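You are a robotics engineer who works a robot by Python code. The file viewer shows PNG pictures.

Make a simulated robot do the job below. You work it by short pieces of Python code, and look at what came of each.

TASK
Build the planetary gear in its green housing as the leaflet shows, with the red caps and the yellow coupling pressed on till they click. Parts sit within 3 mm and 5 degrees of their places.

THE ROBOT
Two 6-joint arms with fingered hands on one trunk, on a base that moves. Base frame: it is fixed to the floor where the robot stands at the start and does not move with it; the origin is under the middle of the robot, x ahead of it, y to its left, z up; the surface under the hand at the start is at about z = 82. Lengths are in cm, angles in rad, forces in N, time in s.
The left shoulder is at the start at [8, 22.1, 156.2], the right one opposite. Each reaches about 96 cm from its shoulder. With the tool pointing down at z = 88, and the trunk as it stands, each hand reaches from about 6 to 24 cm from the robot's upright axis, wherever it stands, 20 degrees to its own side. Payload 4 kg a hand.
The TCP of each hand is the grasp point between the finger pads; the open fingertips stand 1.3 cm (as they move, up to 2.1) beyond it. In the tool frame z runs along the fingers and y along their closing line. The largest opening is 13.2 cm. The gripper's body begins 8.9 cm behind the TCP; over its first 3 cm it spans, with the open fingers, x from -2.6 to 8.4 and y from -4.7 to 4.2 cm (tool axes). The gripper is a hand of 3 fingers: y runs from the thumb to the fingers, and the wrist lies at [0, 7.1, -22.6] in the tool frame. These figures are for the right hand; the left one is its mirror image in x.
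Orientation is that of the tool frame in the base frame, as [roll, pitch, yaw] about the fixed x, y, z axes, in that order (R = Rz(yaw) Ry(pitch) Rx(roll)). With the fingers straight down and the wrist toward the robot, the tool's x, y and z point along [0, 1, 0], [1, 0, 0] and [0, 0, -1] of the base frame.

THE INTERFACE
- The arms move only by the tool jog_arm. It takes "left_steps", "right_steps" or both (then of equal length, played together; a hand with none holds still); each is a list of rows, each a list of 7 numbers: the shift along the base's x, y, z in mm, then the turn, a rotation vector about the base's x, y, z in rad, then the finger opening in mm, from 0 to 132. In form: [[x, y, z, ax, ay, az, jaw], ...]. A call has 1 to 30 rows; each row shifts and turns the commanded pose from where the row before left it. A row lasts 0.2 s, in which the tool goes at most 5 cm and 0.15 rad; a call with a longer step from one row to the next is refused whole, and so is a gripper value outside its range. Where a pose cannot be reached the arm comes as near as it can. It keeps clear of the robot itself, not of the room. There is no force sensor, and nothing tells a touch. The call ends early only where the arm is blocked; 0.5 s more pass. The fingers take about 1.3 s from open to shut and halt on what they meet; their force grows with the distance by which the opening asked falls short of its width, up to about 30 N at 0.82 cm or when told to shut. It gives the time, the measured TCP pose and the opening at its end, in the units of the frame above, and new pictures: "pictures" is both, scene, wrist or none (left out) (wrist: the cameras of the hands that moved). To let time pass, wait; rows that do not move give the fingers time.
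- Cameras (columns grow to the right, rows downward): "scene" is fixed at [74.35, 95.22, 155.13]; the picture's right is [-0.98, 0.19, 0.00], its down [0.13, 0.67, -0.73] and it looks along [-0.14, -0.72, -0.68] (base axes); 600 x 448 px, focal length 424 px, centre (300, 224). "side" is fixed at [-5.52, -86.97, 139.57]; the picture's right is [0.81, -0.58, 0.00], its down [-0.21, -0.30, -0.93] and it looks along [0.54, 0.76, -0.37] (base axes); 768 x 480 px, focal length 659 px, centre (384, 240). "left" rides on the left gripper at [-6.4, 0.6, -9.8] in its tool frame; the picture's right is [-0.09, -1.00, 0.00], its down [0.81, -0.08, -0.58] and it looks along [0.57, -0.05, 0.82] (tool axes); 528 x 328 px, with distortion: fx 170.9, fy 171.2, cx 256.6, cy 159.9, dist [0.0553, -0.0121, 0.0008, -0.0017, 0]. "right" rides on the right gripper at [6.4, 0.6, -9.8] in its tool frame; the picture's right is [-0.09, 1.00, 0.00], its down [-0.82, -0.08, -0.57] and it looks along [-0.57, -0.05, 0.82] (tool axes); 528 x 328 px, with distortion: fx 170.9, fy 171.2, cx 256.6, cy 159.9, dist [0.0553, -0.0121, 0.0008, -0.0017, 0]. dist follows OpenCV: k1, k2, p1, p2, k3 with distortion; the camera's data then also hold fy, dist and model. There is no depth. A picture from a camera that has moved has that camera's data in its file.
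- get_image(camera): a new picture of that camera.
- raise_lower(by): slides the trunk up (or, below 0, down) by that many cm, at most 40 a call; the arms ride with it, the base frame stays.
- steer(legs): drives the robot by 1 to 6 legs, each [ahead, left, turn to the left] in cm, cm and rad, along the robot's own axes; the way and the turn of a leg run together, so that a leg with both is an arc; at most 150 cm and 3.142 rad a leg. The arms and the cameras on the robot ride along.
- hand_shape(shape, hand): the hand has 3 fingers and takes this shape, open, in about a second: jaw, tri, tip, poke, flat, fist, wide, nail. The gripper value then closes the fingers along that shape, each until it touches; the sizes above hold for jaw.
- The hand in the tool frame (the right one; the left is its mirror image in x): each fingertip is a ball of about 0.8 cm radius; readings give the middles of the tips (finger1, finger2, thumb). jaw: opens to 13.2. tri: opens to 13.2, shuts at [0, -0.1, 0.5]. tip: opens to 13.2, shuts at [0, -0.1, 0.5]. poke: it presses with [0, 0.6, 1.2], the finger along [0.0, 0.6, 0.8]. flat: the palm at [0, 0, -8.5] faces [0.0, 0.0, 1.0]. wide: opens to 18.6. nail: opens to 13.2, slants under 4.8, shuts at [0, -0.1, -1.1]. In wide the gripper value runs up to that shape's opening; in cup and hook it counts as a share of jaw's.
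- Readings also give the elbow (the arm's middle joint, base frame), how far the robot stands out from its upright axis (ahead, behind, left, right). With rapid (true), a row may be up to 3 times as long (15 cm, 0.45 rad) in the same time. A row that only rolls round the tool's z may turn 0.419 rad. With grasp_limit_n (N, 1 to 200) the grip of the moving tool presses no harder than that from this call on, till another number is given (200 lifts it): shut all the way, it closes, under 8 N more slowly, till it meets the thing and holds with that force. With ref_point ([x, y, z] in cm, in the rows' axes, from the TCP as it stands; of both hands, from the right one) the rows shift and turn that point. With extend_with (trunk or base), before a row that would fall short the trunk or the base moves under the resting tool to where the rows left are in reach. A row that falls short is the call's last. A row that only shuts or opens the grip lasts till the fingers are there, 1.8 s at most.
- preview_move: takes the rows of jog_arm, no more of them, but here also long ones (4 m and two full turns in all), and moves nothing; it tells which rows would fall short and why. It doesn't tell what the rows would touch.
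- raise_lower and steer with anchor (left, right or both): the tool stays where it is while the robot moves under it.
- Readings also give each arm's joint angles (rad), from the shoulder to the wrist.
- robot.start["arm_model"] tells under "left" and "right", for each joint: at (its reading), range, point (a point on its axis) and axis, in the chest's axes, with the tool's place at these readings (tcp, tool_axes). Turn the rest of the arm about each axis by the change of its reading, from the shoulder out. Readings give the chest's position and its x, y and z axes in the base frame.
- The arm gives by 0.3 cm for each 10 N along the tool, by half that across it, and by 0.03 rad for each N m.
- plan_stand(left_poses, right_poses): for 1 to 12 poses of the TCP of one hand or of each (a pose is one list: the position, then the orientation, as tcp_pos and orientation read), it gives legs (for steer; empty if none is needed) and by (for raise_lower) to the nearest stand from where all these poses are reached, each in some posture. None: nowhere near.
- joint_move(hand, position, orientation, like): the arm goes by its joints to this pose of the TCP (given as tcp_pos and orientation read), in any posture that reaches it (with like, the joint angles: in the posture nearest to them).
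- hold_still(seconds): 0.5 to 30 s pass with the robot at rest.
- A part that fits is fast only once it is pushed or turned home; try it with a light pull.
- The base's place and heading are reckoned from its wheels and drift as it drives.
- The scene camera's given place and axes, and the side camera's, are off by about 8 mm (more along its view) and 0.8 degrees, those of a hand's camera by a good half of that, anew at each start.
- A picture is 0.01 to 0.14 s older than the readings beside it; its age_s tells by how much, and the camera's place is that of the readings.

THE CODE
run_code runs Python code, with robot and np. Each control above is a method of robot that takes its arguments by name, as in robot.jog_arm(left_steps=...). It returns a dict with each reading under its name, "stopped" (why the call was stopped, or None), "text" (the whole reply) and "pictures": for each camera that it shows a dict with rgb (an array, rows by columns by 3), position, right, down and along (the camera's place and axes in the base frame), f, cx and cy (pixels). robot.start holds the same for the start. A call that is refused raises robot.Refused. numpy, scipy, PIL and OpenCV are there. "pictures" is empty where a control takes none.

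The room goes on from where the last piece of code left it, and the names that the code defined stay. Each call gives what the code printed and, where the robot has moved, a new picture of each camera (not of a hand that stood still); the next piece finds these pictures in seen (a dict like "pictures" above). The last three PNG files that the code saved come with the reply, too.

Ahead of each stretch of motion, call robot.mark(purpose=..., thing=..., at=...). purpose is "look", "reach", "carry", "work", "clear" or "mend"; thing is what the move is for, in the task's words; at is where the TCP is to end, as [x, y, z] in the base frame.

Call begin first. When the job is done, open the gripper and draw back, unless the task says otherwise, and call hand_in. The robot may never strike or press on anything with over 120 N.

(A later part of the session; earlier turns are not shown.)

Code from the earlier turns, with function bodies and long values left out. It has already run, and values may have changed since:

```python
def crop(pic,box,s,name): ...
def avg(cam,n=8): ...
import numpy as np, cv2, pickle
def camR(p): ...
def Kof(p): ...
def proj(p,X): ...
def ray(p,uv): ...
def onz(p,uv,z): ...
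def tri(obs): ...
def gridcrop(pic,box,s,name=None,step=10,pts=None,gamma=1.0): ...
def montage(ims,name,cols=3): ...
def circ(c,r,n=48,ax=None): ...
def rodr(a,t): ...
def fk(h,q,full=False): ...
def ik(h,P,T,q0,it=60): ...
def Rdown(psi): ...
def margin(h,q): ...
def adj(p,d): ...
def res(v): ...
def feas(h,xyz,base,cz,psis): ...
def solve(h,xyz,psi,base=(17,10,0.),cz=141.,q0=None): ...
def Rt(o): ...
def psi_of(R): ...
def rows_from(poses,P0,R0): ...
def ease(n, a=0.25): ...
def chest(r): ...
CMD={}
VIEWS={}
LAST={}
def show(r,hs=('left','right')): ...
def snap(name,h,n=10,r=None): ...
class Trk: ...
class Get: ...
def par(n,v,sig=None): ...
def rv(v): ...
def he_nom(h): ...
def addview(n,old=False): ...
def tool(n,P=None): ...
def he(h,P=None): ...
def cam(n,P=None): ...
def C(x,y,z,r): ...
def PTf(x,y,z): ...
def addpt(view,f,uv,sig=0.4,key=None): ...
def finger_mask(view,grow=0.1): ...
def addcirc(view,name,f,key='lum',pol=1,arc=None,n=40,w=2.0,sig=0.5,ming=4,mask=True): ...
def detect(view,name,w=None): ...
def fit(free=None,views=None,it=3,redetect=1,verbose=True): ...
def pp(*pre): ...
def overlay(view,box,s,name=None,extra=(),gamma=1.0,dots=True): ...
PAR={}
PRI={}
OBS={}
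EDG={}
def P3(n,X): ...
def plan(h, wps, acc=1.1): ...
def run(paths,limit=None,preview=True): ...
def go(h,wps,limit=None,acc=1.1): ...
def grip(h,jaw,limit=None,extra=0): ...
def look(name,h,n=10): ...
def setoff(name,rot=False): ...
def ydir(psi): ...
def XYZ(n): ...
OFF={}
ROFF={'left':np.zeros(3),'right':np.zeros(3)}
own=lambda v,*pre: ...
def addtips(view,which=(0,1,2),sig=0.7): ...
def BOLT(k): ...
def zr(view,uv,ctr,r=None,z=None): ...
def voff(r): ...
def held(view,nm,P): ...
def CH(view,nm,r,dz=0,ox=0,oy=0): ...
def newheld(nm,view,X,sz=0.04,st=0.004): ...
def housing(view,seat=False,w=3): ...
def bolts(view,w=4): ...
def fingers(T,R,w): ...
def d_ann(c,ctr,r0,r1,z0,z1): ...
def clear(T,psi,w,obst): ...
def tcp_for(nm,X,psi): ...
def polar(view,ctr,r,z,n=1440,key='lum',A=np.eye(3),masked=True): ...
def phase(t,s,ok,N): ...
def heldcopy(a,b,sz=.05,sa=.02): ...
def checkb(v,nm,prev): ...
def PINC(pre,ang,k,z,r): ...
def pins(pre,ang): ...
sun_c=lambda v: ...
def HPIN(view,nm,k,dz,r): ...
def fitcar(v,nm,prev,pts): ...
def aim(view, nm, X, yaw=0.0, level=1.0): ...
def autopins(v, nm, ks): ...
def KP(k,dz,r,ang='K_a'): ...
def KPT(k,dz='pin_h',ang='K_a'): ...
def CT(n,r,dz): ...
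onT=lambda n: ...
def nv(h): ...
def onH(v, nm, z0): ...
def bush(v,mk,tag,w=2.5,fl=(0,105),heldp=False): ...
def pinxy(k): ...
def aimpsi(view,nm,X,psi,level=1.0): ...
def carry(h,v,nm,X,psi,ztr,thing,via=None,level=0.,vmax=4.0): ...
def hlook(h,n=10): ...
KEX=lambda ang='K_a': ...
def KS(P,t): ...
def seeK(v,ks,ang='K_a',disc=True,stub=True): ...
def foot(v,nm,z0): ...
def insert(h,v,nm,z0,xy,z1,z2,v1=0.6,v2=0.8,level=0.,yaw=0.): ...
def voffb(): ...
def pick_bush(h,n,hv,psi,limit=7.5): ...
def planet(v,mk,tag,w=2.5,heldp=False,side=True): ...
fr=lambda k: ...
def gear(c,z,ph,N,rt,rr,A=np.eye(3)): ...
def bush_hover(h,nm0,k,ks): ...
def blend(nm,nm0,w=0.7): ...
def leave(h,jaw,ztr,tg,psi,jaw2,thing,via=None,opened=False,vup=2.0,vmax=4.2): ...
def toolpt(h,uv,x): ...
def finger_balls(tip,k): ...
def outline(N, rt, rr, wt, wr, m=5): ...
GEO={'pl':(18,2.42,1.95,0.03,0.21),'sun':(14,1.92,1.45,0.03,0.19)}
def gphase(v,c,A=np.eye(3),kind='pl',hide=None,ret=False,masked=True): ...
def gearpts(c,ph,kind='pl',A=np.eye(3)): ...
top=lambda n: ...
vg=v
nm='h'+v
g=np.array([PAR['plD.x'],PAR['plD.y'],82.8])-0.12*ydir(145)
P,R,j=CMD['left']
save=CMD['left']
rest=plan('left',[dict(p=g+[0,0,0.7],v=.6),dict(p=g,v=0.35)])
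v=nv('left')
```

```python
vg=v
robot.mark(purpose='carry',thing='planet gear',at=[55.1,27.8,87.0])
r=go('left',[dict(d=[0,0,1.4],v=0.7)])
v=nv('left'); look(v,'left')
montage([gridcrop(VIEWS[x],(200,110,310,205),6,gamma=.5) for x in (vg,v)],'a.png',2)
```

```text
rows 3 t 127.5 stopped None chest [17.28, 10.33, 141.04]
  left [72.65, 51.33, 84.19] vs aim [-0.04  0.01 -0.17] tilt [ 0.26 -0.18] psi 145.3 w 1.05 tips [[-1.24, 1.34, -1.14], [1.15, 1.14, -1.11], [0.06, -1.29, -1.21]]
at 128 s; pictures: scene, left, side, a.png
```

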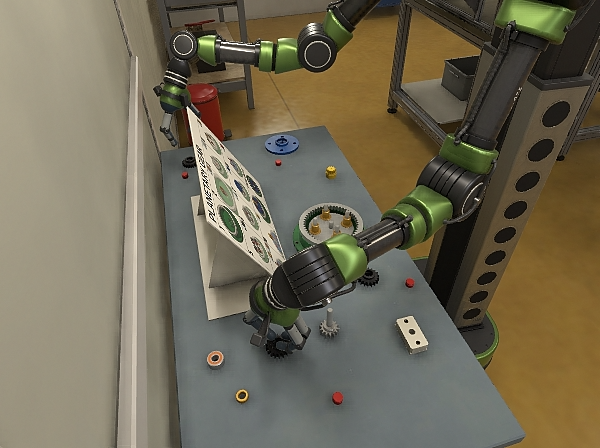

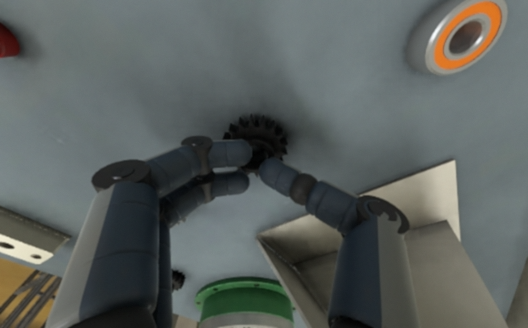

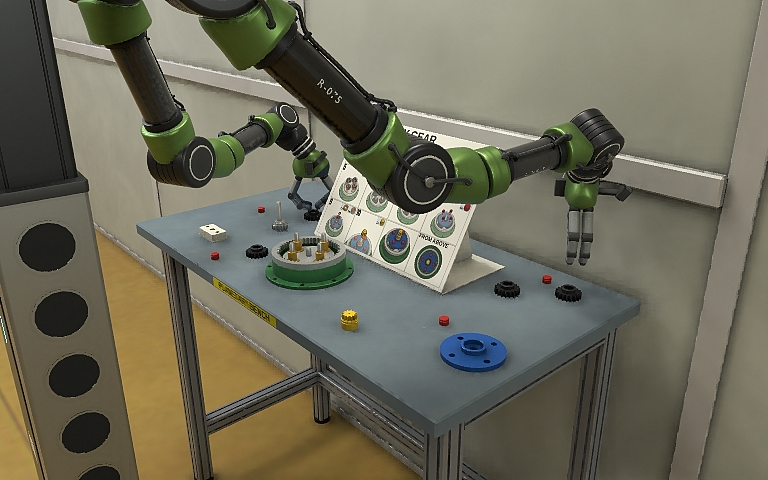

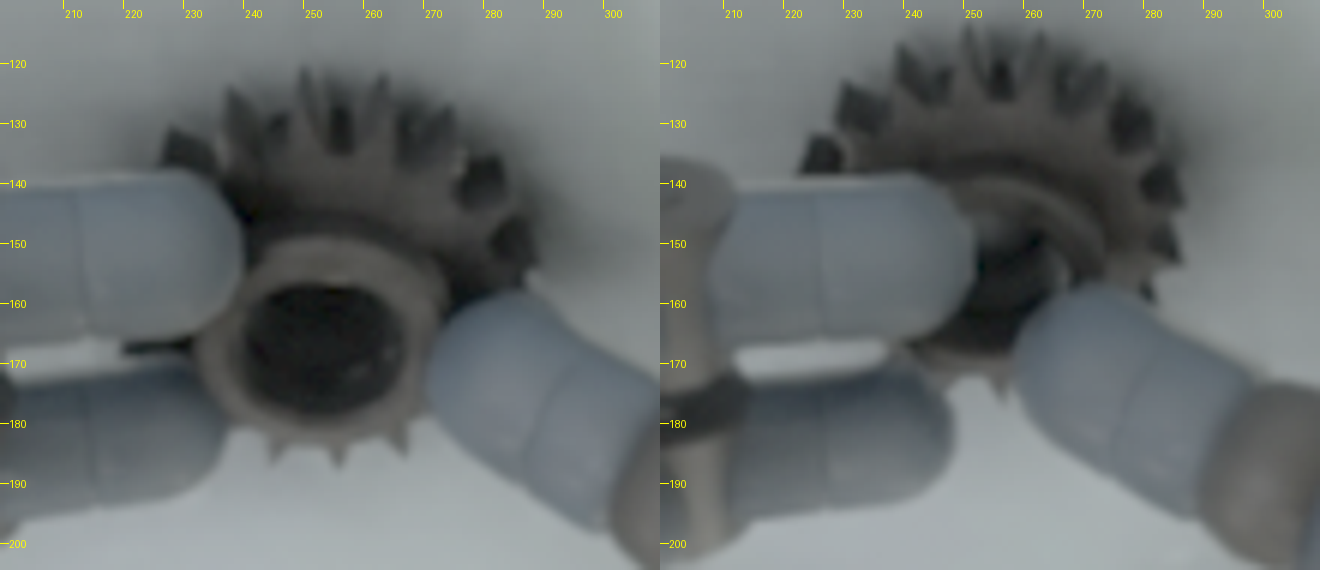

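```python
def bref(v): addcirc(v,'b2o',CT('bear2','bear_o','bear_h'),'orange',1,n=24,w=3); addcirc(v,'b2i',CT('bear2','bear_i','bear_h'),'orange',-1,n=24,w=3)
OFF['left']=np.array([0.27,0.12,0.08])
g=np.array([PAR['plD.x']+0.15,PAR['plD.y']-0.1,83.4])-0.15*ydir(145)
robot.mark(purpose='mend',thing='planet gear',at=list(g))
r=go('left',[dict(p=g+[0,0,3.4],jaw=62,v=1.5)])
r=robot.hand_shape(shape='jaw',hand='left'); LAST['r']=r; CMD['left'][2]=132; print(r['left_fingertips'])
v=nv('left'); look(v,'left'); bref(v)
for k in [k for k in OBS if k[1].startswith('plD')]: OBS.pop(k); EDG.pop(k,None)
planet(v,onT('plD'),'plD',4,side=False); housing(v); fit(own(v,'plD'),[v],redetect=4); setoff(v); pp('plD'); ph=gphase(v,top('plD')); print(ph)
overlay(v,(210,95,300,175),10,'a.png',[gearpts(top('plD'),ph[0])],gamma=.5)
```

```text
rows 3 t 128.9 stopped None chest [17.27, 10.32, 141.05]
  left [72.77, 51.25, 86.72] vs aim [-0.01 -0.03 -0.08] tilt [ 0.26 -0.18] psi 145.3 w 6.17 tips [[-1.17, 3.87, -0.25], [1.22, 3.89, -0.27], [0.05, -3.97, -0.32]]
[[-1.22, 7.08, 0.62], [1.24, 7.05, 0.56], [0.0, -7.35, 0.48]]
L34 tool [72.703 51.27  86.748] psi 145.30 tilt [ 0.3  -0.16] OFF [0.189 0.113 0.028] rot off [-0.11 -0.2   0.2 ]
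plD.x=72.624(0.024)  plD.y=51.354(0.014)  plD.z=83.578(0.085)
(np.float64(4.5), np.float64(1.568503899424712))
at 130 s; pictures: scene, left, side, a.png
```

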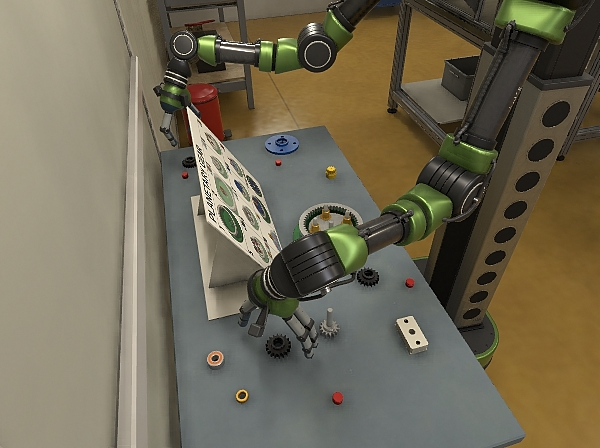

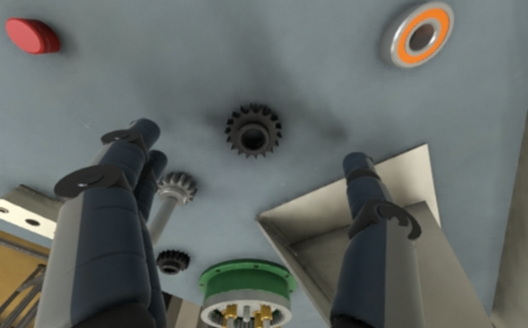

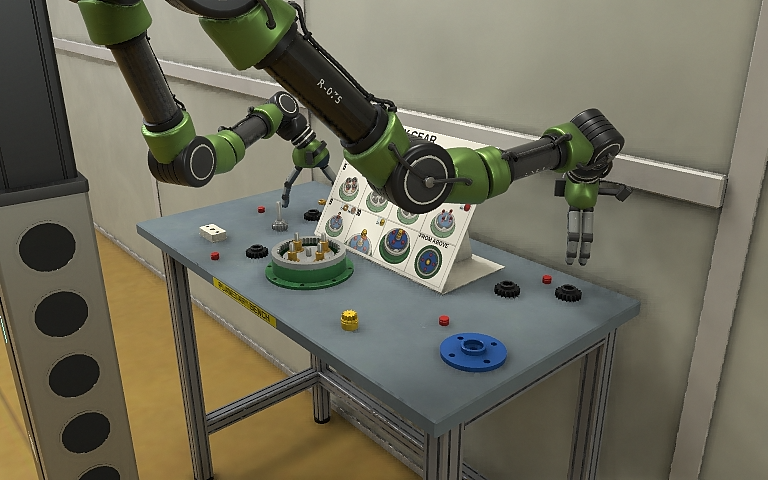

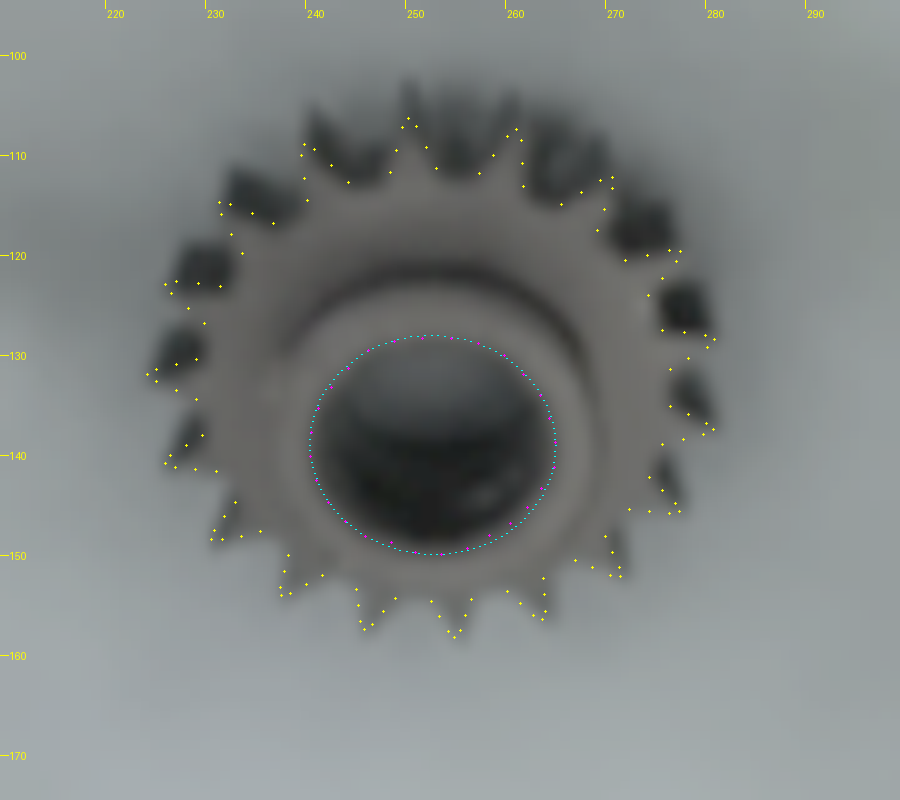

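```python
def descend(h,g,psi,jaw,thing,zslow=1.0,pre=0,vs=0.45):
    robot.mark(purpose='reach',thing=thing,at=list(map(float,g)))
    z=(CMD[h][0]+OFF[h])[2]; j0=CMD[h][2]
    path=plan(h,[dict(p=[g[0],g[1],g[2]+max(zslow+.3,min(2.4,z-g[2]-0.6))],psi=psi,jaw=jaw,v=1.5),dict(p=g+[0,0,zslow],v=0.9),dict(p=g,v=vs)])
    if j0-jaw>30: path=[(p,R_,max(jaw,j0-25*(i+1))) for i,(p,R_,j) in enumerate(path)]
    return run({h:path})
ROFF['left']=np.radians([-0.1,-0.2,0.15]); psi=134.5
g=np.array([PAR['plD.x'],PAR['plD.y'],83.38])-0.12*ydir(psi)
descend('left',g,psi,59,'planet gear')
v=nv('left'); look(v,'left',6); bref(v); planet(v,onT('plD'),'plD',3,side=False); fit(own(v),[v],redetect=3); setoff(v); print(g); vpre=v
e=tool(v)[0]-g
if np.abs(e).max()<0.25:
    r=grip('left',0,limit=10)
    v=nv('left'); look(v,'left'); bref(v); fit(own(v),[v],redetect=3); setoff(v)
montage([overlay(x,(190,105,320,200),5.2,None,[gearpts(top('plD'),4.5)],gamma=.5,dots=False) for x in (vpre,v)],'a.png',2)
```

```text
rows 9 t 132.3 stopped None chest [17.28, 10.32, 141.05]
  left [72.89, 51.18, 83.46] vs aim [ 0.18 -0.09  0.08] tilt [-0.27 -0.22] psi 134.3 w 5.93 tips [[-1.23, 3.79, 0.43], [1.21, 3.75, 0.48], [0.08, -3.89, 0.4]]
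('L35', 'plDi') 24 med 0.53 mean 0.50
L35 tool [72.765 51.276 83.429] psi 134.20 tilt [-0.28 -0.15] OFF [0.246 0.12  0.078] rot off [-0.25  0.08 -0.15]
[72.708 51.269 83.38 ]
rows 1 t 133.7 stopped None chest [17.29, 10.33, 141.04]
  left [72.88, 51.19, 83.43] vs aim [ 0.12 -0.09  0.  ] tilt [-0.35 -0.13] psi 134.3 w 4.19 tips [[-1.13, 2.92, 0.49], [1.18, 2.9, 0.47], [0.01, -2.96, 0.45]]
L36 tool [72.773 51.256 83.375] psi 134.29 tilt [-0.34 -0.09] OFF [0.254 0.1   0.023] rot off [-0.19  0.14 -0.06]
at 134 s; pictures: scene, left, side, a.png
```

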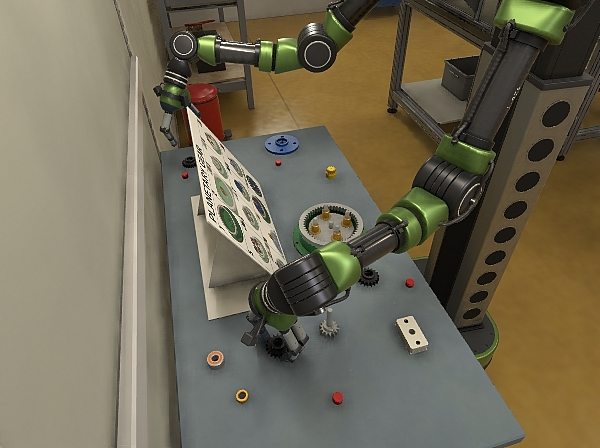

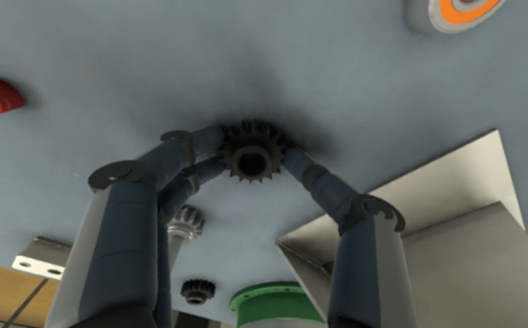

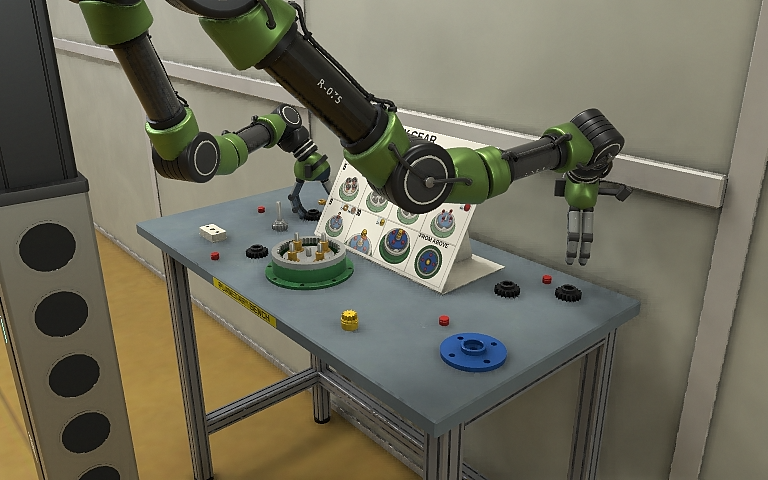

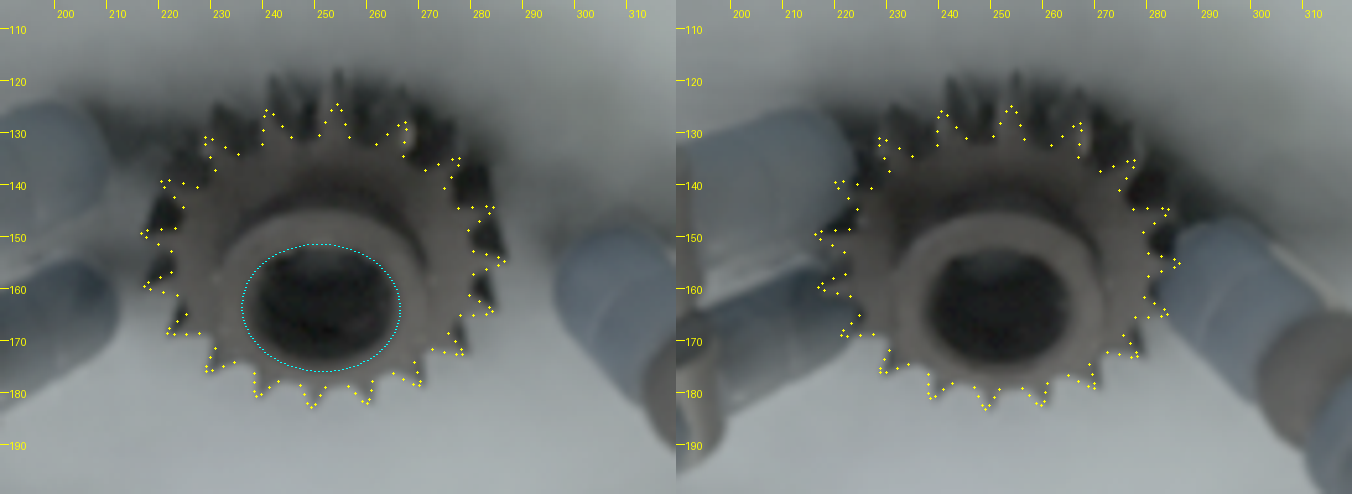

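```python
vg=v
robot.mark(purpose='carry',thing='planet gear',at=[55.9,19.8,88.4])
r=go('left',[dict(d=[0,0,1.4],v=0.7)])
v=nv('left'); look(v,'left')
montage([gridcrop(VIEWS[x],(200,110,310,205),6,gamma=.5) for x in (vg,v)],'a.png',2)
```

```text
rows 3 t 134.7 stopped None chest [17.29, 10.33, 141.04]
  left [72.68, 51.44, 84.82] vs aim [-0.09  0.18  0.05] tilt [-0.27 -0.22] psi 134.3 w 4.15 tips [[-1.13, 2.92, 0.49], [1.18, 2.9, 0.47], [0.01, -2.96, 0.45]]
at 135 s; pictures: scene, left, side, a.png
```

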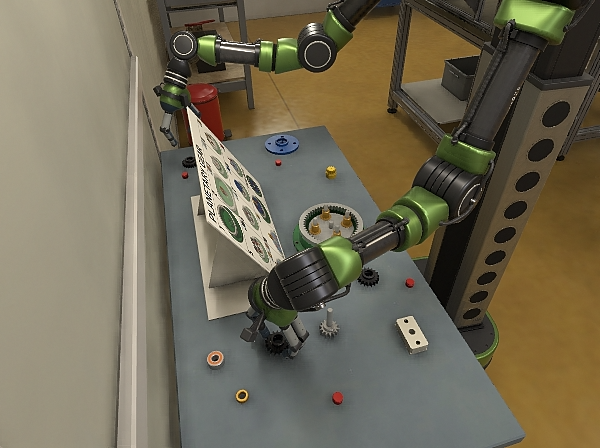

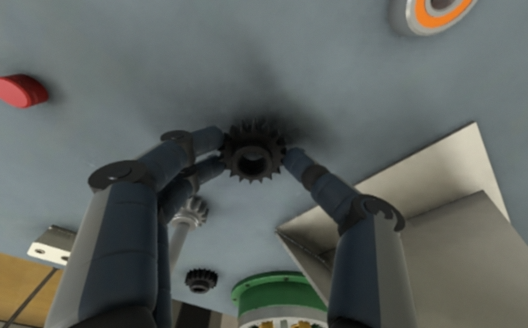

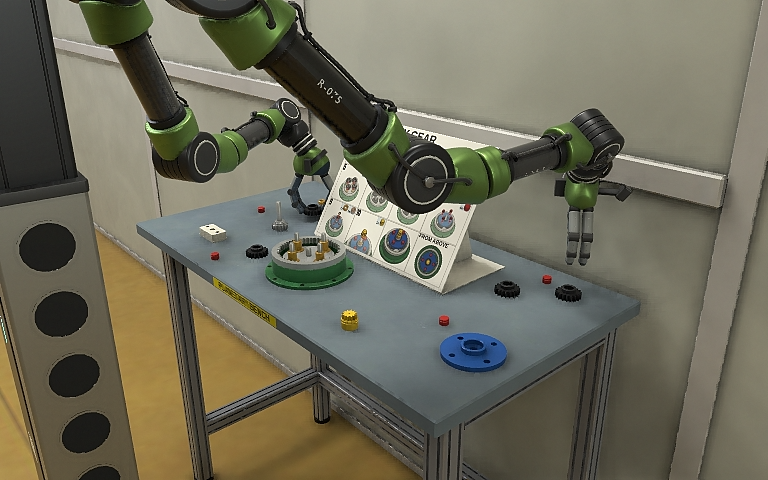

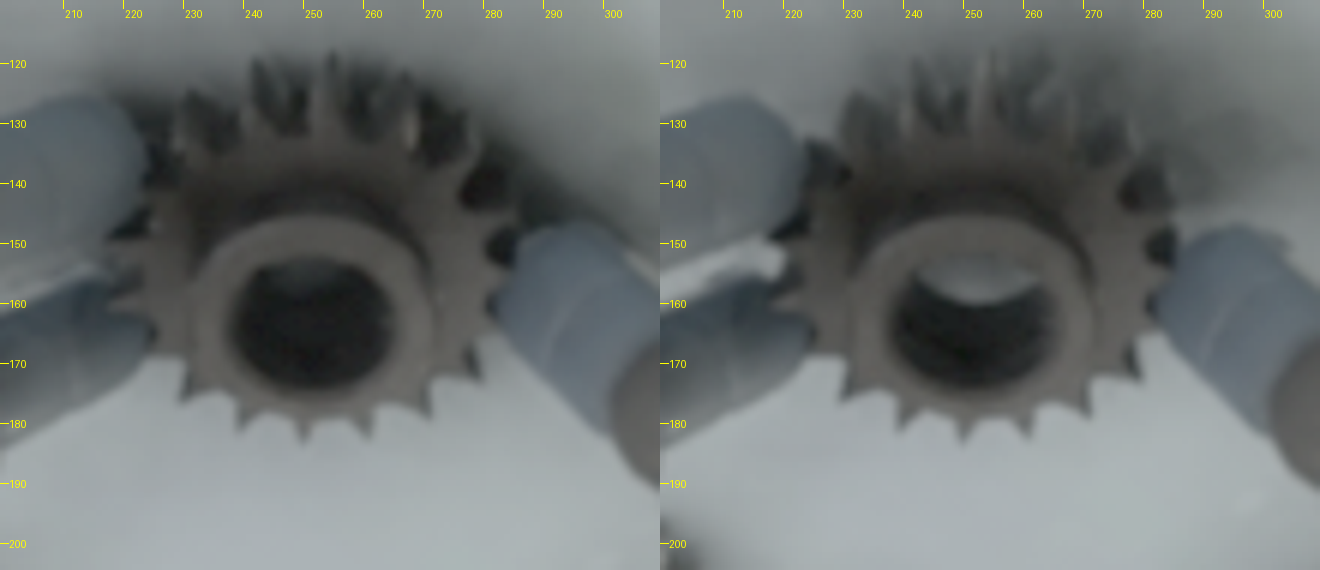

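```python
def flank(kind,base):
    N,rt,rr,wt,wr=GEO[kind]
    def f(P,t):
        q=t/(2*np.pi)*2*N+1e-6; i=np.floor(q); u=0.2+0.9*(q-i); s=2*(i%2)-1; r=rr+(rt-rr)*u
        c,A,w=base(P); a=w+2*np.pi*(i//2)/N+s*(wr+(wt-wr)*u)/r
        return c+np.c_[r*np.cos(a),r*np.sin(a),0*a]@A.T
    return f
def addgear(v,tag,kind,base,arc=None,ming=1.2,mask=True): addcirc(v,tag,flank(kind,base),'lum',0,arc=arc,n=GEO[kind][0]*6,w=1.2,sig=.6,ming=ming,mask=mask)
def hbase(v,nm): return lambda P:(*held(v,nm,P),P[nm+'.w'])
def wyaw(v,nm):
    c,A=held(v,nm,Get(PAR)); a=A@[np.cos(PAR[nm+'.w']),np.sin(PAR[nm+'.w']),0]; return np.degrees(np.arctan2(a[1],a[0]))
def fitheld_gear(v,nm,kind='pl',N=18):
    c,A=held(v,nm,Get(PAR)); ph=gphase(v,c,A,kind); par(nm+'.w',np.radians(ph[0]))
    addgear(v,'hg',kind,hbase(v,nm))
    if kind=='pl':
        mk=onH(v,nm,1.2); addcirc(v,'hh',mk('pl_rh','pl_h'),'lum',1,arc=(0,55),n=36,w=1.6,sig=.7,ming=1.2)
    fit(own(nm+'.'),[v],redetect=3,verbose=0); pp(nm+'.'); print('tooth angle %.2f'%(wyaw(v,nm)%(360/GEO[kind][0])),ph)
bref(v); fit(own(v),[v],redetect=3,verbose=0); setoff(v)
nm='h'+v; newheld(nm,vg,top('plD'),0.02,0.006); fitheld_gear(v,nm)
RGAP=1.15+3.6
def need_phase(k):
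    P=pinxy(k); H=XYZ('seat'); al=np.degrees(np.arctan2(P[1]-H[1],P[0]-H[0])); d=(RGAP-al+3.6)%7.2-3.6
    return (al+d*50/18)%20
def wrapn(a,p): return (a+p/2)%p-p/2
def psi_for(v,nm,k,psi0):
    p0=psi_of(tool(v)[1]); return psi0+wrapn(need_phase(k)-(wyaw(v,nm)+psi0-p0),20)
psi=psi_for(v,nm,3,96); print('need',need_phase(3),'psi',psi)
overlay(v,(200,110,310,205),8,'b.png',gamma=.5)
P=pinxy(3)
carry('left',v,nm,[P[0],P[1],P[2]+0.5+1.2],psi,92.6,'planet gear',via=(58,40))
nm0=nm; v=hlook('left'); nm='h'+v; heldcopy(nm0,nm,0.02,0.006); fitheld_gear(v,nm)
u=proj(cam(v),XYZ('K')+[0,0,2])[0].astype(int)
overlay(v,(u[0]-85,u[1]-70,u[0]+100,u[1]+75),7,'a.png',KEX(),dots=False,gamma=.7)
```

```text
L37 tool [72.708 51.406 84.831] psi 134.24 tilt [-0.28 -0.13] OFF [0.19  0.25  0.079] rot off [-0.23  0.08 -0.11]
hL37.x=0.037(-1.000)  hL37.y=0.174(-1.000)  hL37.z=0.268(-1.000)  hL37.a=0.003(-1.000)  hL37.b=-0.005(-1.000)  hL37.w=0.031(-1.000)
tooth angle 5.99 (np.float64(1.75), np.float64(1.8635999047912064))
need 4.866815207087583 psi 93.116370583849
rows 20 t 140.0 stopped None chest [17.09, 10.25, 140.97]
  left [56.08, 19.51, 91.45] vs aim [ 0.14 -0.19  0.05] tilt [-0.07  0.15] psi 93.3 w 4.17 tips [[-1.13, 2.92, 0.49], [1.18, 2.9, 0.47], [0.01, -2.96, 0.45]]
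L38 tool [56.063 19.532 91.37 ] psi 93.31 tilt [-0.02  0.08] OFF [0.316 0.084 0.047] rot off [-0.12 -0.06  0.09]
hL38.x=0.037(-1.000)  hL38.y=0.174(-1.000)  hL38.z=0.268(-1.000)  hL38.a=0.003(-1.000)  hL38.b=-0.005(-1.000)  hL38.w=0.039(-1.000)
tooth angle 5.56 (np.float64(2.25), np.float64(1.5763915473678147))
at 140 s; pictures: scene, left, side, b.png, a.png
```

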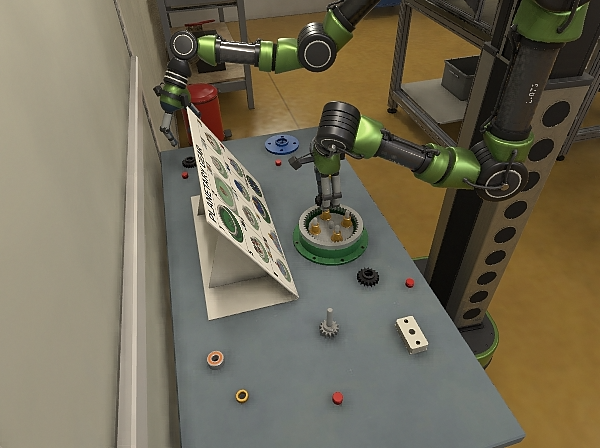

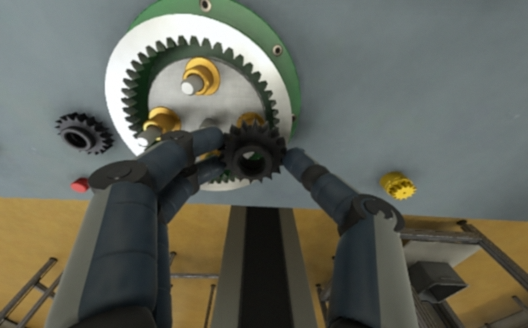

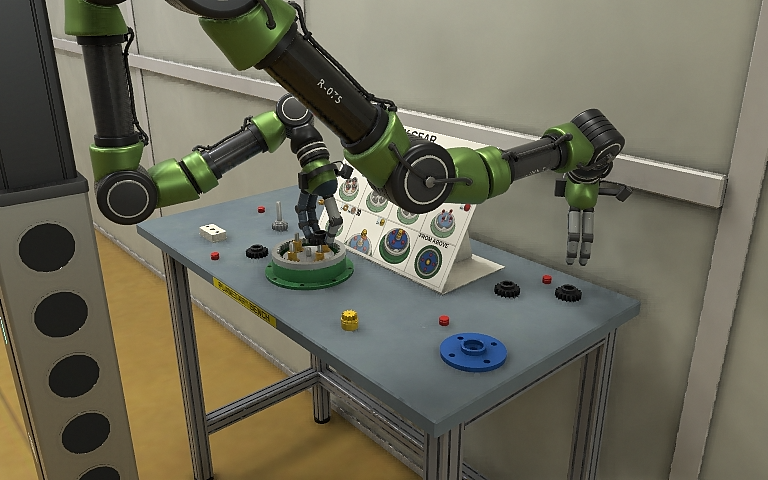

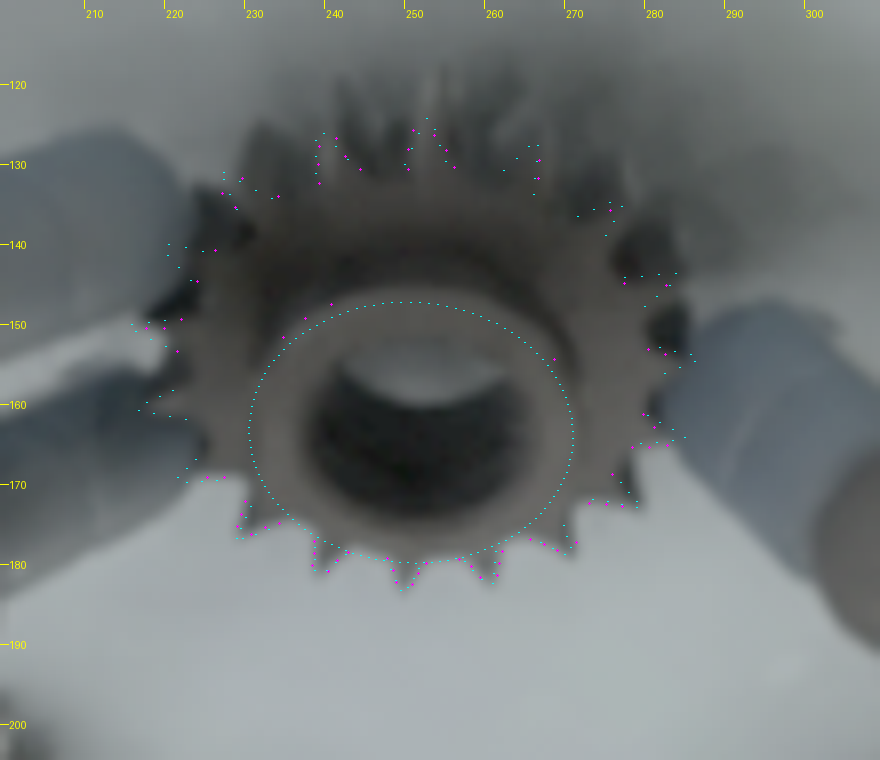

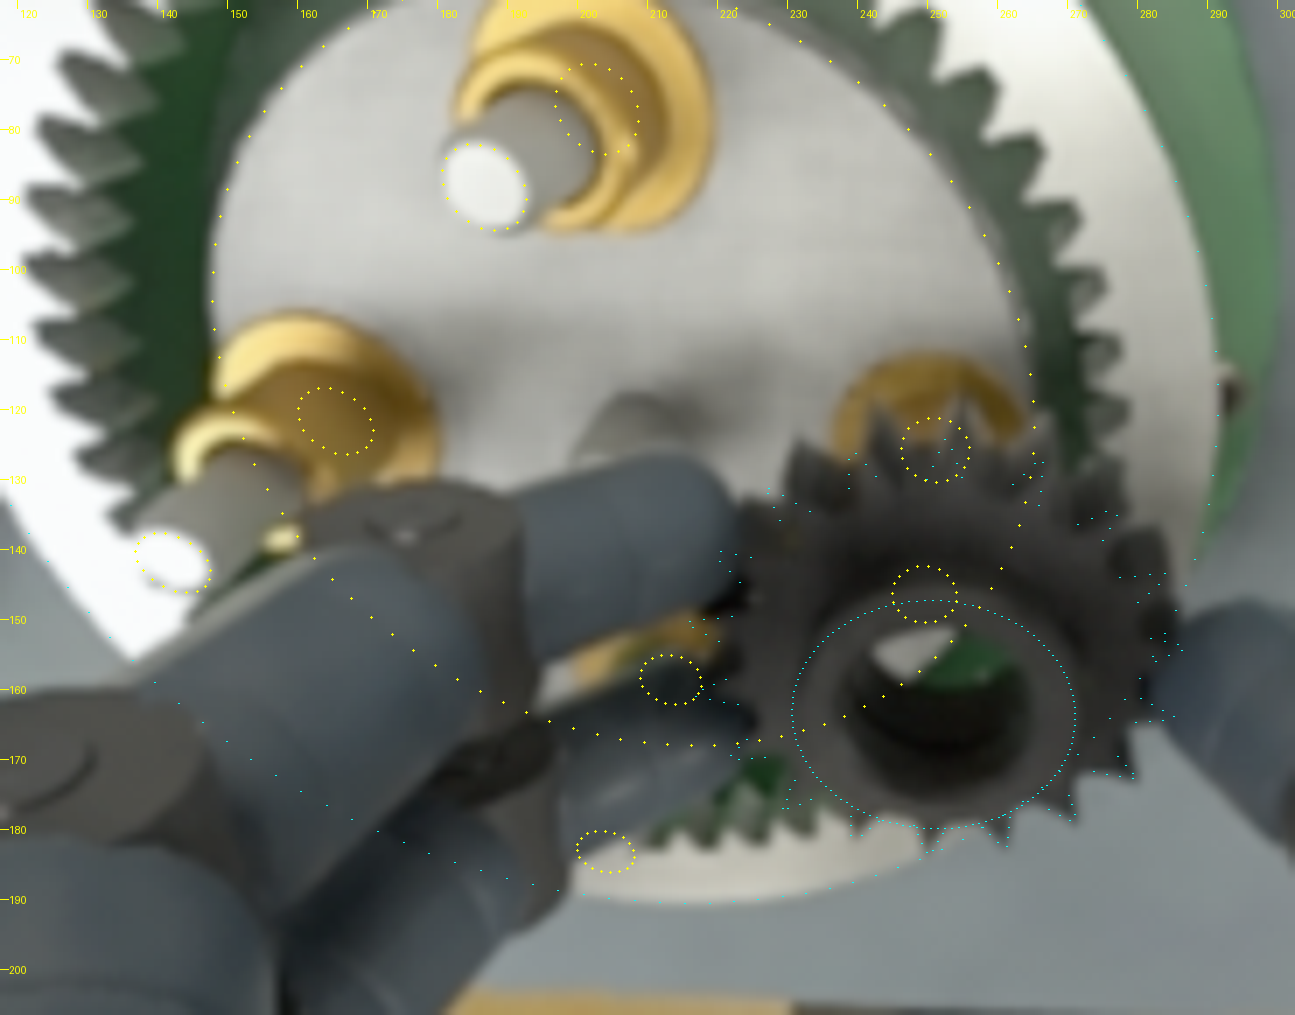

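```python
def fitheld_gear(v,nm,kind='pl'):
    c,A=held(v,nm,Get(PAR)); ph=gphase(v,c,A,kind); par(nm+'.w',np.radians(ph[0]))
    addgear(v,'hg',kind,hbase(v,nm))
    fit(own(nm),[v],redetect=3,verbose=0); pp(nm+'.'); print('tooth angle %.2f'%(wyaw(v,nm)%(360/GEO[kind][0])),ph)
OBS.pop((v,'hh'),None); EDG.pop((v,'hh'),None)
fitheld_gear(v,nm)
def refitK(v,ks,disc=True,stub=True):
    for k2 in [q for q in OBS if q[0]!=v and (q[1].startswith('pt') or q[1] in('p0','p1','stub')) and q[0] not in('L0','L1','Ls')]: OBS.pop(k2); EDG.pop(k2,None)
    PRI['K.x']=(PAR['K.x'],0.04); PRI['K.y']=(PAR['K.y'],0.04); PRI['K_a']=(PAR['K_a'],0.03)
    seeK(v,ks,disc=disc,stub=stub); fit(own(v,'K.x','K.y','K_a'),[v],redetect=3,verbose=0); print('K',XYZ('K')-XYZ('seat'),'%.2f'%np.degrees(PAR['K_a']),[(k,len(OBS[(v,'pt%d'%k)]['uv'])) for k in ks if (v,'pt%d'%k) in OBS]); setoff(v)
refitK(v,[0,1],stub=False)
print('foot - pin',foot(v,nm,1.2)-pinxy(3),'need',need_phase(3),'have',wyaw(v,nm)%20)
overlay(v,(125,65,300,200),7,'a.png',gamma=.7)
```

```text
hL38.x=0.047(0.015)  hL38.y=0.109(0.008)  hL38.z=0.273(0.019)  hL38.a=0.002(0.005)  hL38.b=-0.010(0.005)  hL38.w=0.018(0.003)
tooth angle 4.32 (np.float64(2.25), np.float64(1.5763915473678147))
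K [-0.084 -0.042  2.096] 5.86 [(0, 16), (1, 15)]
L38 tool [56.06  19.526 91.379] psi 93.32 tilt [-0.   0.1] OFF [0.313 0.077 0.056] rot off [-0.11 -0.08  0.09]
foot - pin [ 0.134 -0.238  0.472] need 5.0007417035216974 have 4.324500540767843
at 140 s; pictures: a.png
```

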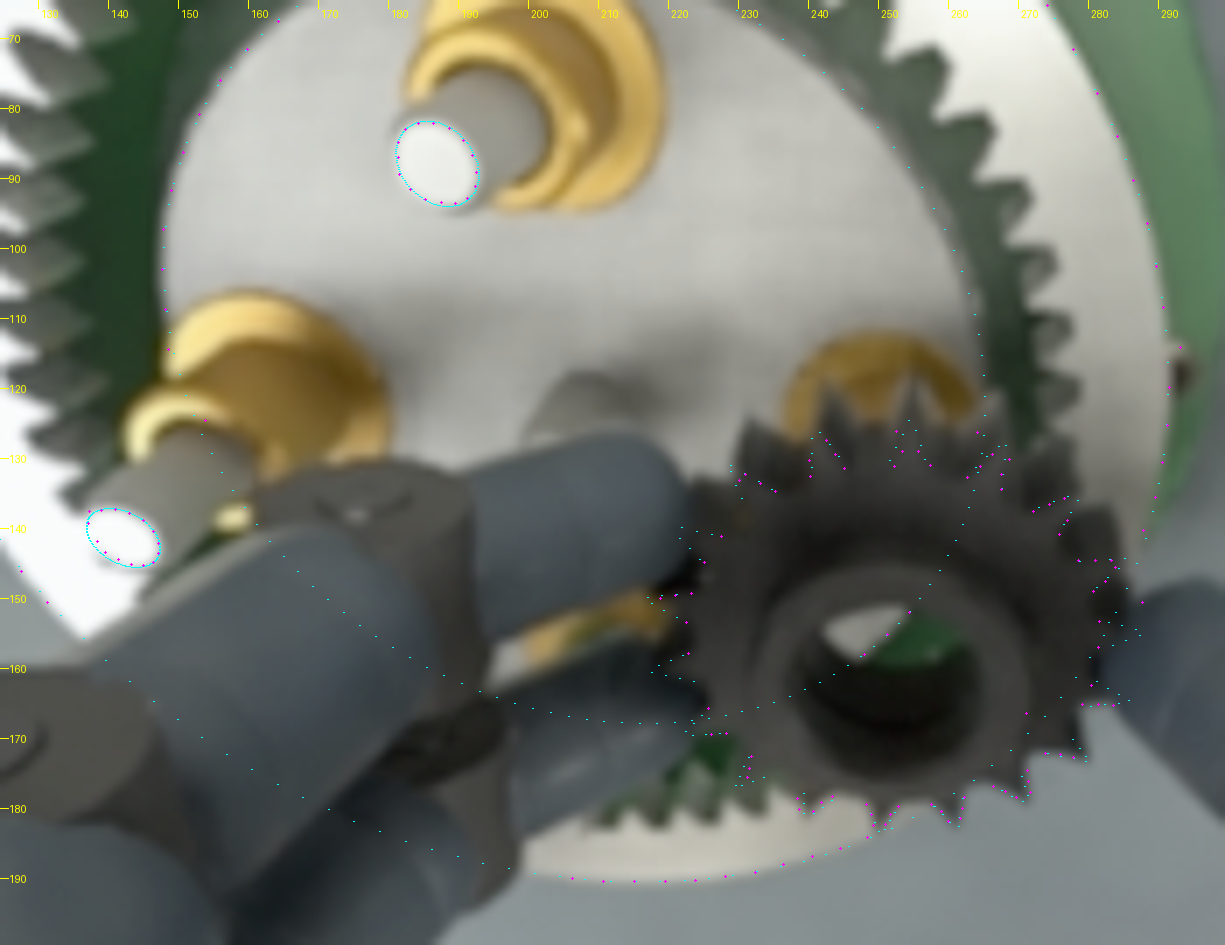

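```python
e=insert('left',v,nm,1.2,pinxy(3),88.7,86.85,v1=.6,v2=.5,yaw=wrapn(need_phase(3)-wyaw(v,nm),20))
nm0=nm; v=hlook('left',8); nm='h'+v; heldcopy(nm0,nm,0.05,0.02); fitheld_gear(v,nm); refitK(v,[0,1],stub=False)
print('foot - pin',foot(v,nm,1.2)-pinxy(3),foot(v,nm,1.2)[2],'need',need_phase(3),'have',wyaw(v,nm)%20)
overlay(v,(125,65,320,215),6.5,'a.png',gamma=.7,dots=False)
```

```text
rows 6 t 141.5 stopped None chest [17.09, 10.25, 140.97]
  left [55.98, 19.71, 88.31] vs aim [ 0.05 -0.05 -0.01] tilt [-0.19  0.25] psi 93.8 w 4.17 tips [[-1.13, 2.92, 0.49], [1.18, 2.9, 0.47], [0.01, -2.96, 0.45]]
L39 tool [55.916 19.866 88.307] psi 93.76 tilt [-0.11  0.11] OFF [0.301 0.178 0.041] rot off [-0.09  0.02 -0.15]
hL39.x=0.045(0.029)  hL39.y=0.113(0.008)  hL39.z=0.256(0.042)  hL39.a=0.008(0.010)  hL39.b=-0.019(0.008)  hL39.w=0.016(0.004)
tooth angle 4.66 (np.float64(0.5), np.float64(1.6684579517860614))
K [-0.087 -0.037  2.096] 5.86 [(0, 16), (1, 4)]
L39 tool [55.914 19.861 88.31 ] psi 93.76 tilt [-0.08  0.14] OFF [0.299 0.173 0.044] rot off [-0.06 -0.01 -0.14]
foot - pin [ 0.001  0.091 -2.579] 86.8554188030045 need 5.043887905616174 have 4.664531702283
at 142 s; pictures: scene, left, side, a.png
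```

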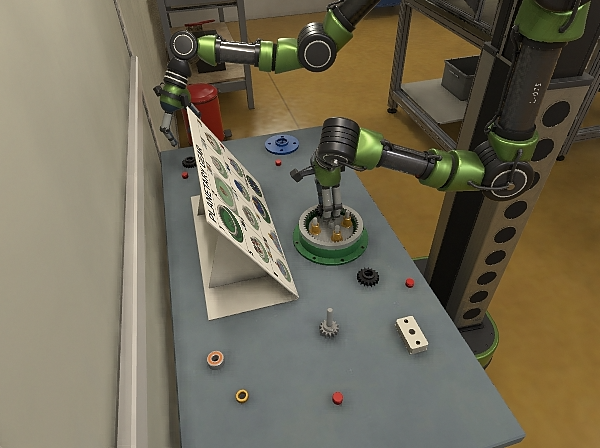

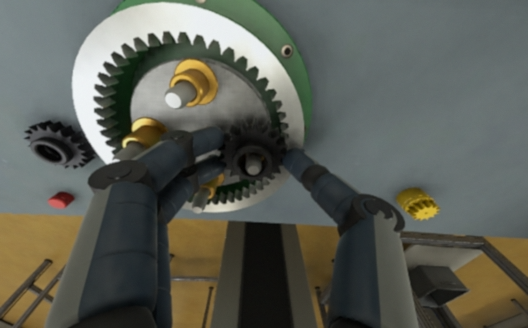

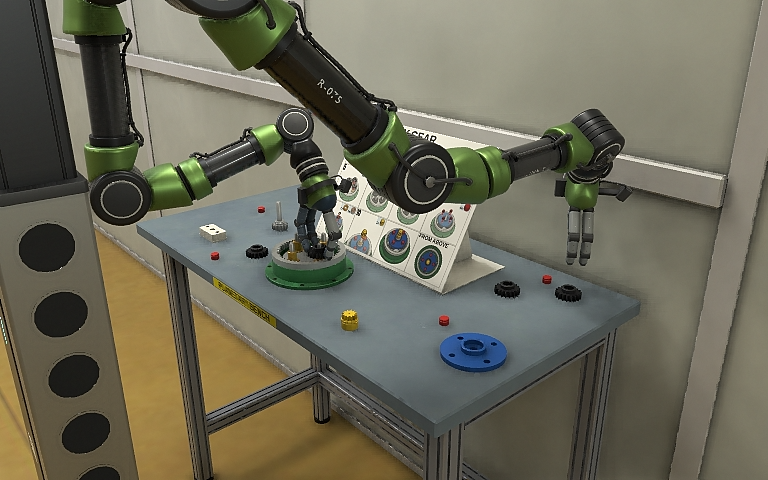

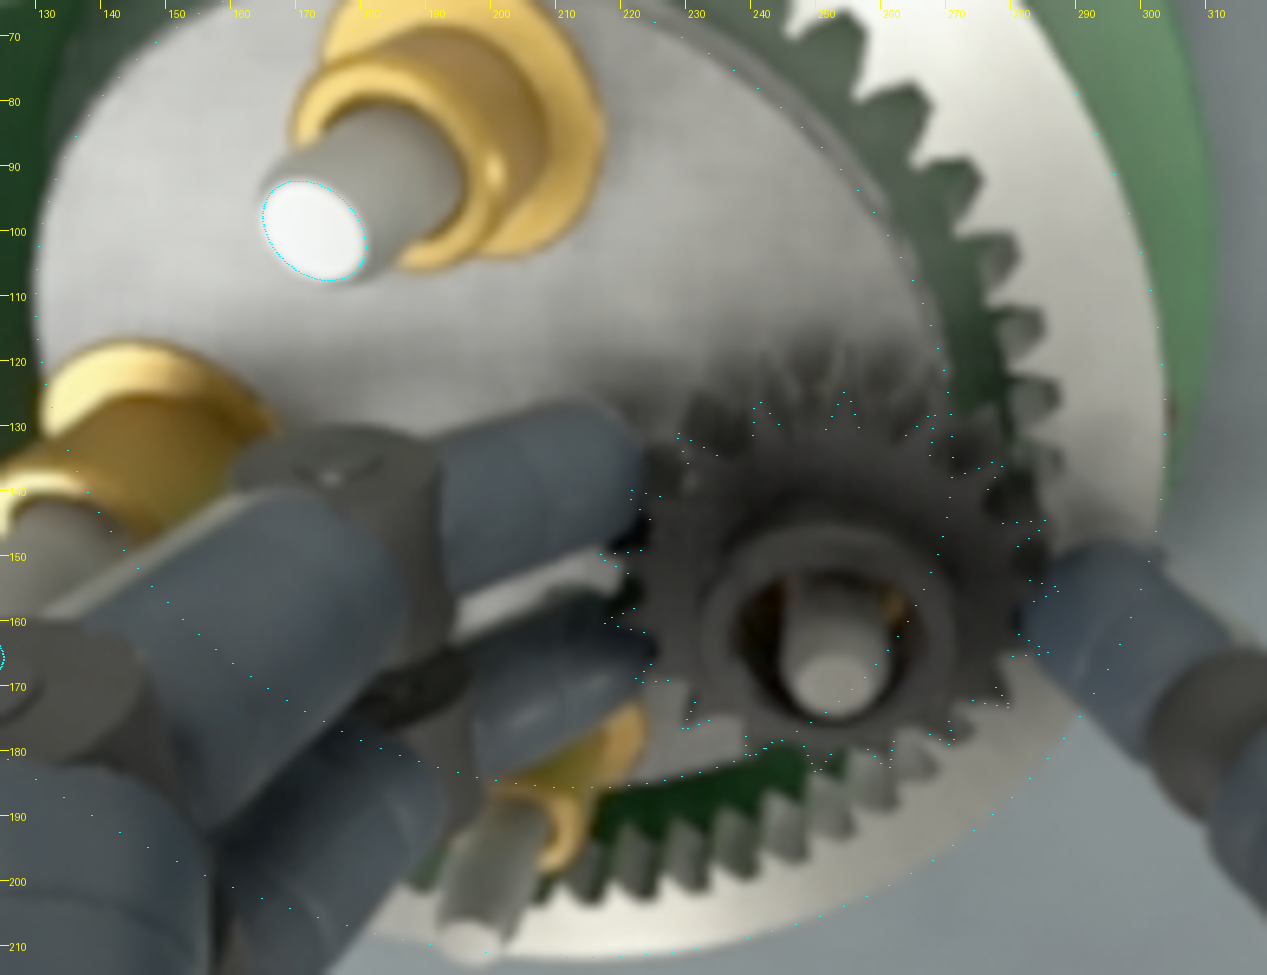

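```python
robot.mark(purpose='clear',thing='planet gear',at=list(tool(v)[0]))
r=grip('left',53)
v=hlook('left',8)
def seatpl(v,k,z=86.85,phi=None):
    n='P%d'%k; P=pinxy(k); par(n+'.x',P[0],0.04); par(n+'.y',P[1],0.04); par(n+'.z',z,0.5)
    ph=gphase(v,XYZ(n)); par(n+'.w',np.radians(ph[0] if phi is None else phi))
    addcirc(v,n+'i',(lambda P,t:np.c_[P[n+'.x']+P['pl_ri']*np.cos(t),P[n+'.y']+P['pl_ri']*np.sin(t),P[n+'.z']+P['pl_h']-1.2+0*t]),'lum',0,n=2,w=1.,ming=1e9)
    addgear(v,n+'g','pl',lambda P:(np.array([P[n+'.x'],P[n+'.y'],P[n+'.z']]),np.eye(3),P[n+'.w']))
    fit(own(n),[v],redetect=3,verbose=0); print(n,XYZ(n)-[P[0],P[1],0],'phase %.1f'%(np.degrees(PAR[n+'.w'])%20),ph,'need %.1f'%need_phase(k))
    return gearpts(XYZ(n),np.degrees(PAR[n+'.w']))
refitK(v,[0],stub=False); gp=seatpl(v,3)
overlay(v,(180,85,320,215),8,'a.png',[gp],gamma=.6,dots=False)
```

```text
rows 1 t 142.7 stopped None chest [17.07, 10.25, 140.97]
  left [55.97, 19.7, 88.27] vs aim [ 0.06 -0.16 -0.04] tilt [-0.19  0.25] psi 93.8 w 5.27 tips [[-1.24, 3.35, 0.53], [1.25, 3.4, 0.5], [0.04, -3.47, 0.38]]
L40 tool [55.908 19.855 88.267] psi 93.75 tilt [-0.1   0.12] OFF [0.294 0.167 0.001] rot off [-0.09  0.01 -0.15]
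K [-0.084 -0.034  2.096] 5.83 [(0, 16)]
L40 tool [55.907 19.854 88.272] psi 93.76 tilt [-0.08  0.11] OFF [0.293 0.166 0.006] rot off [-0.1  -0.01 -0.15]
P3 [-0.011  0.008 86.939] phase 20.0 (np.float64(0.0), np.float64(1.1767839273321783)) need 5.0
at 143 s; pictures: scene, left, side, a.png
```

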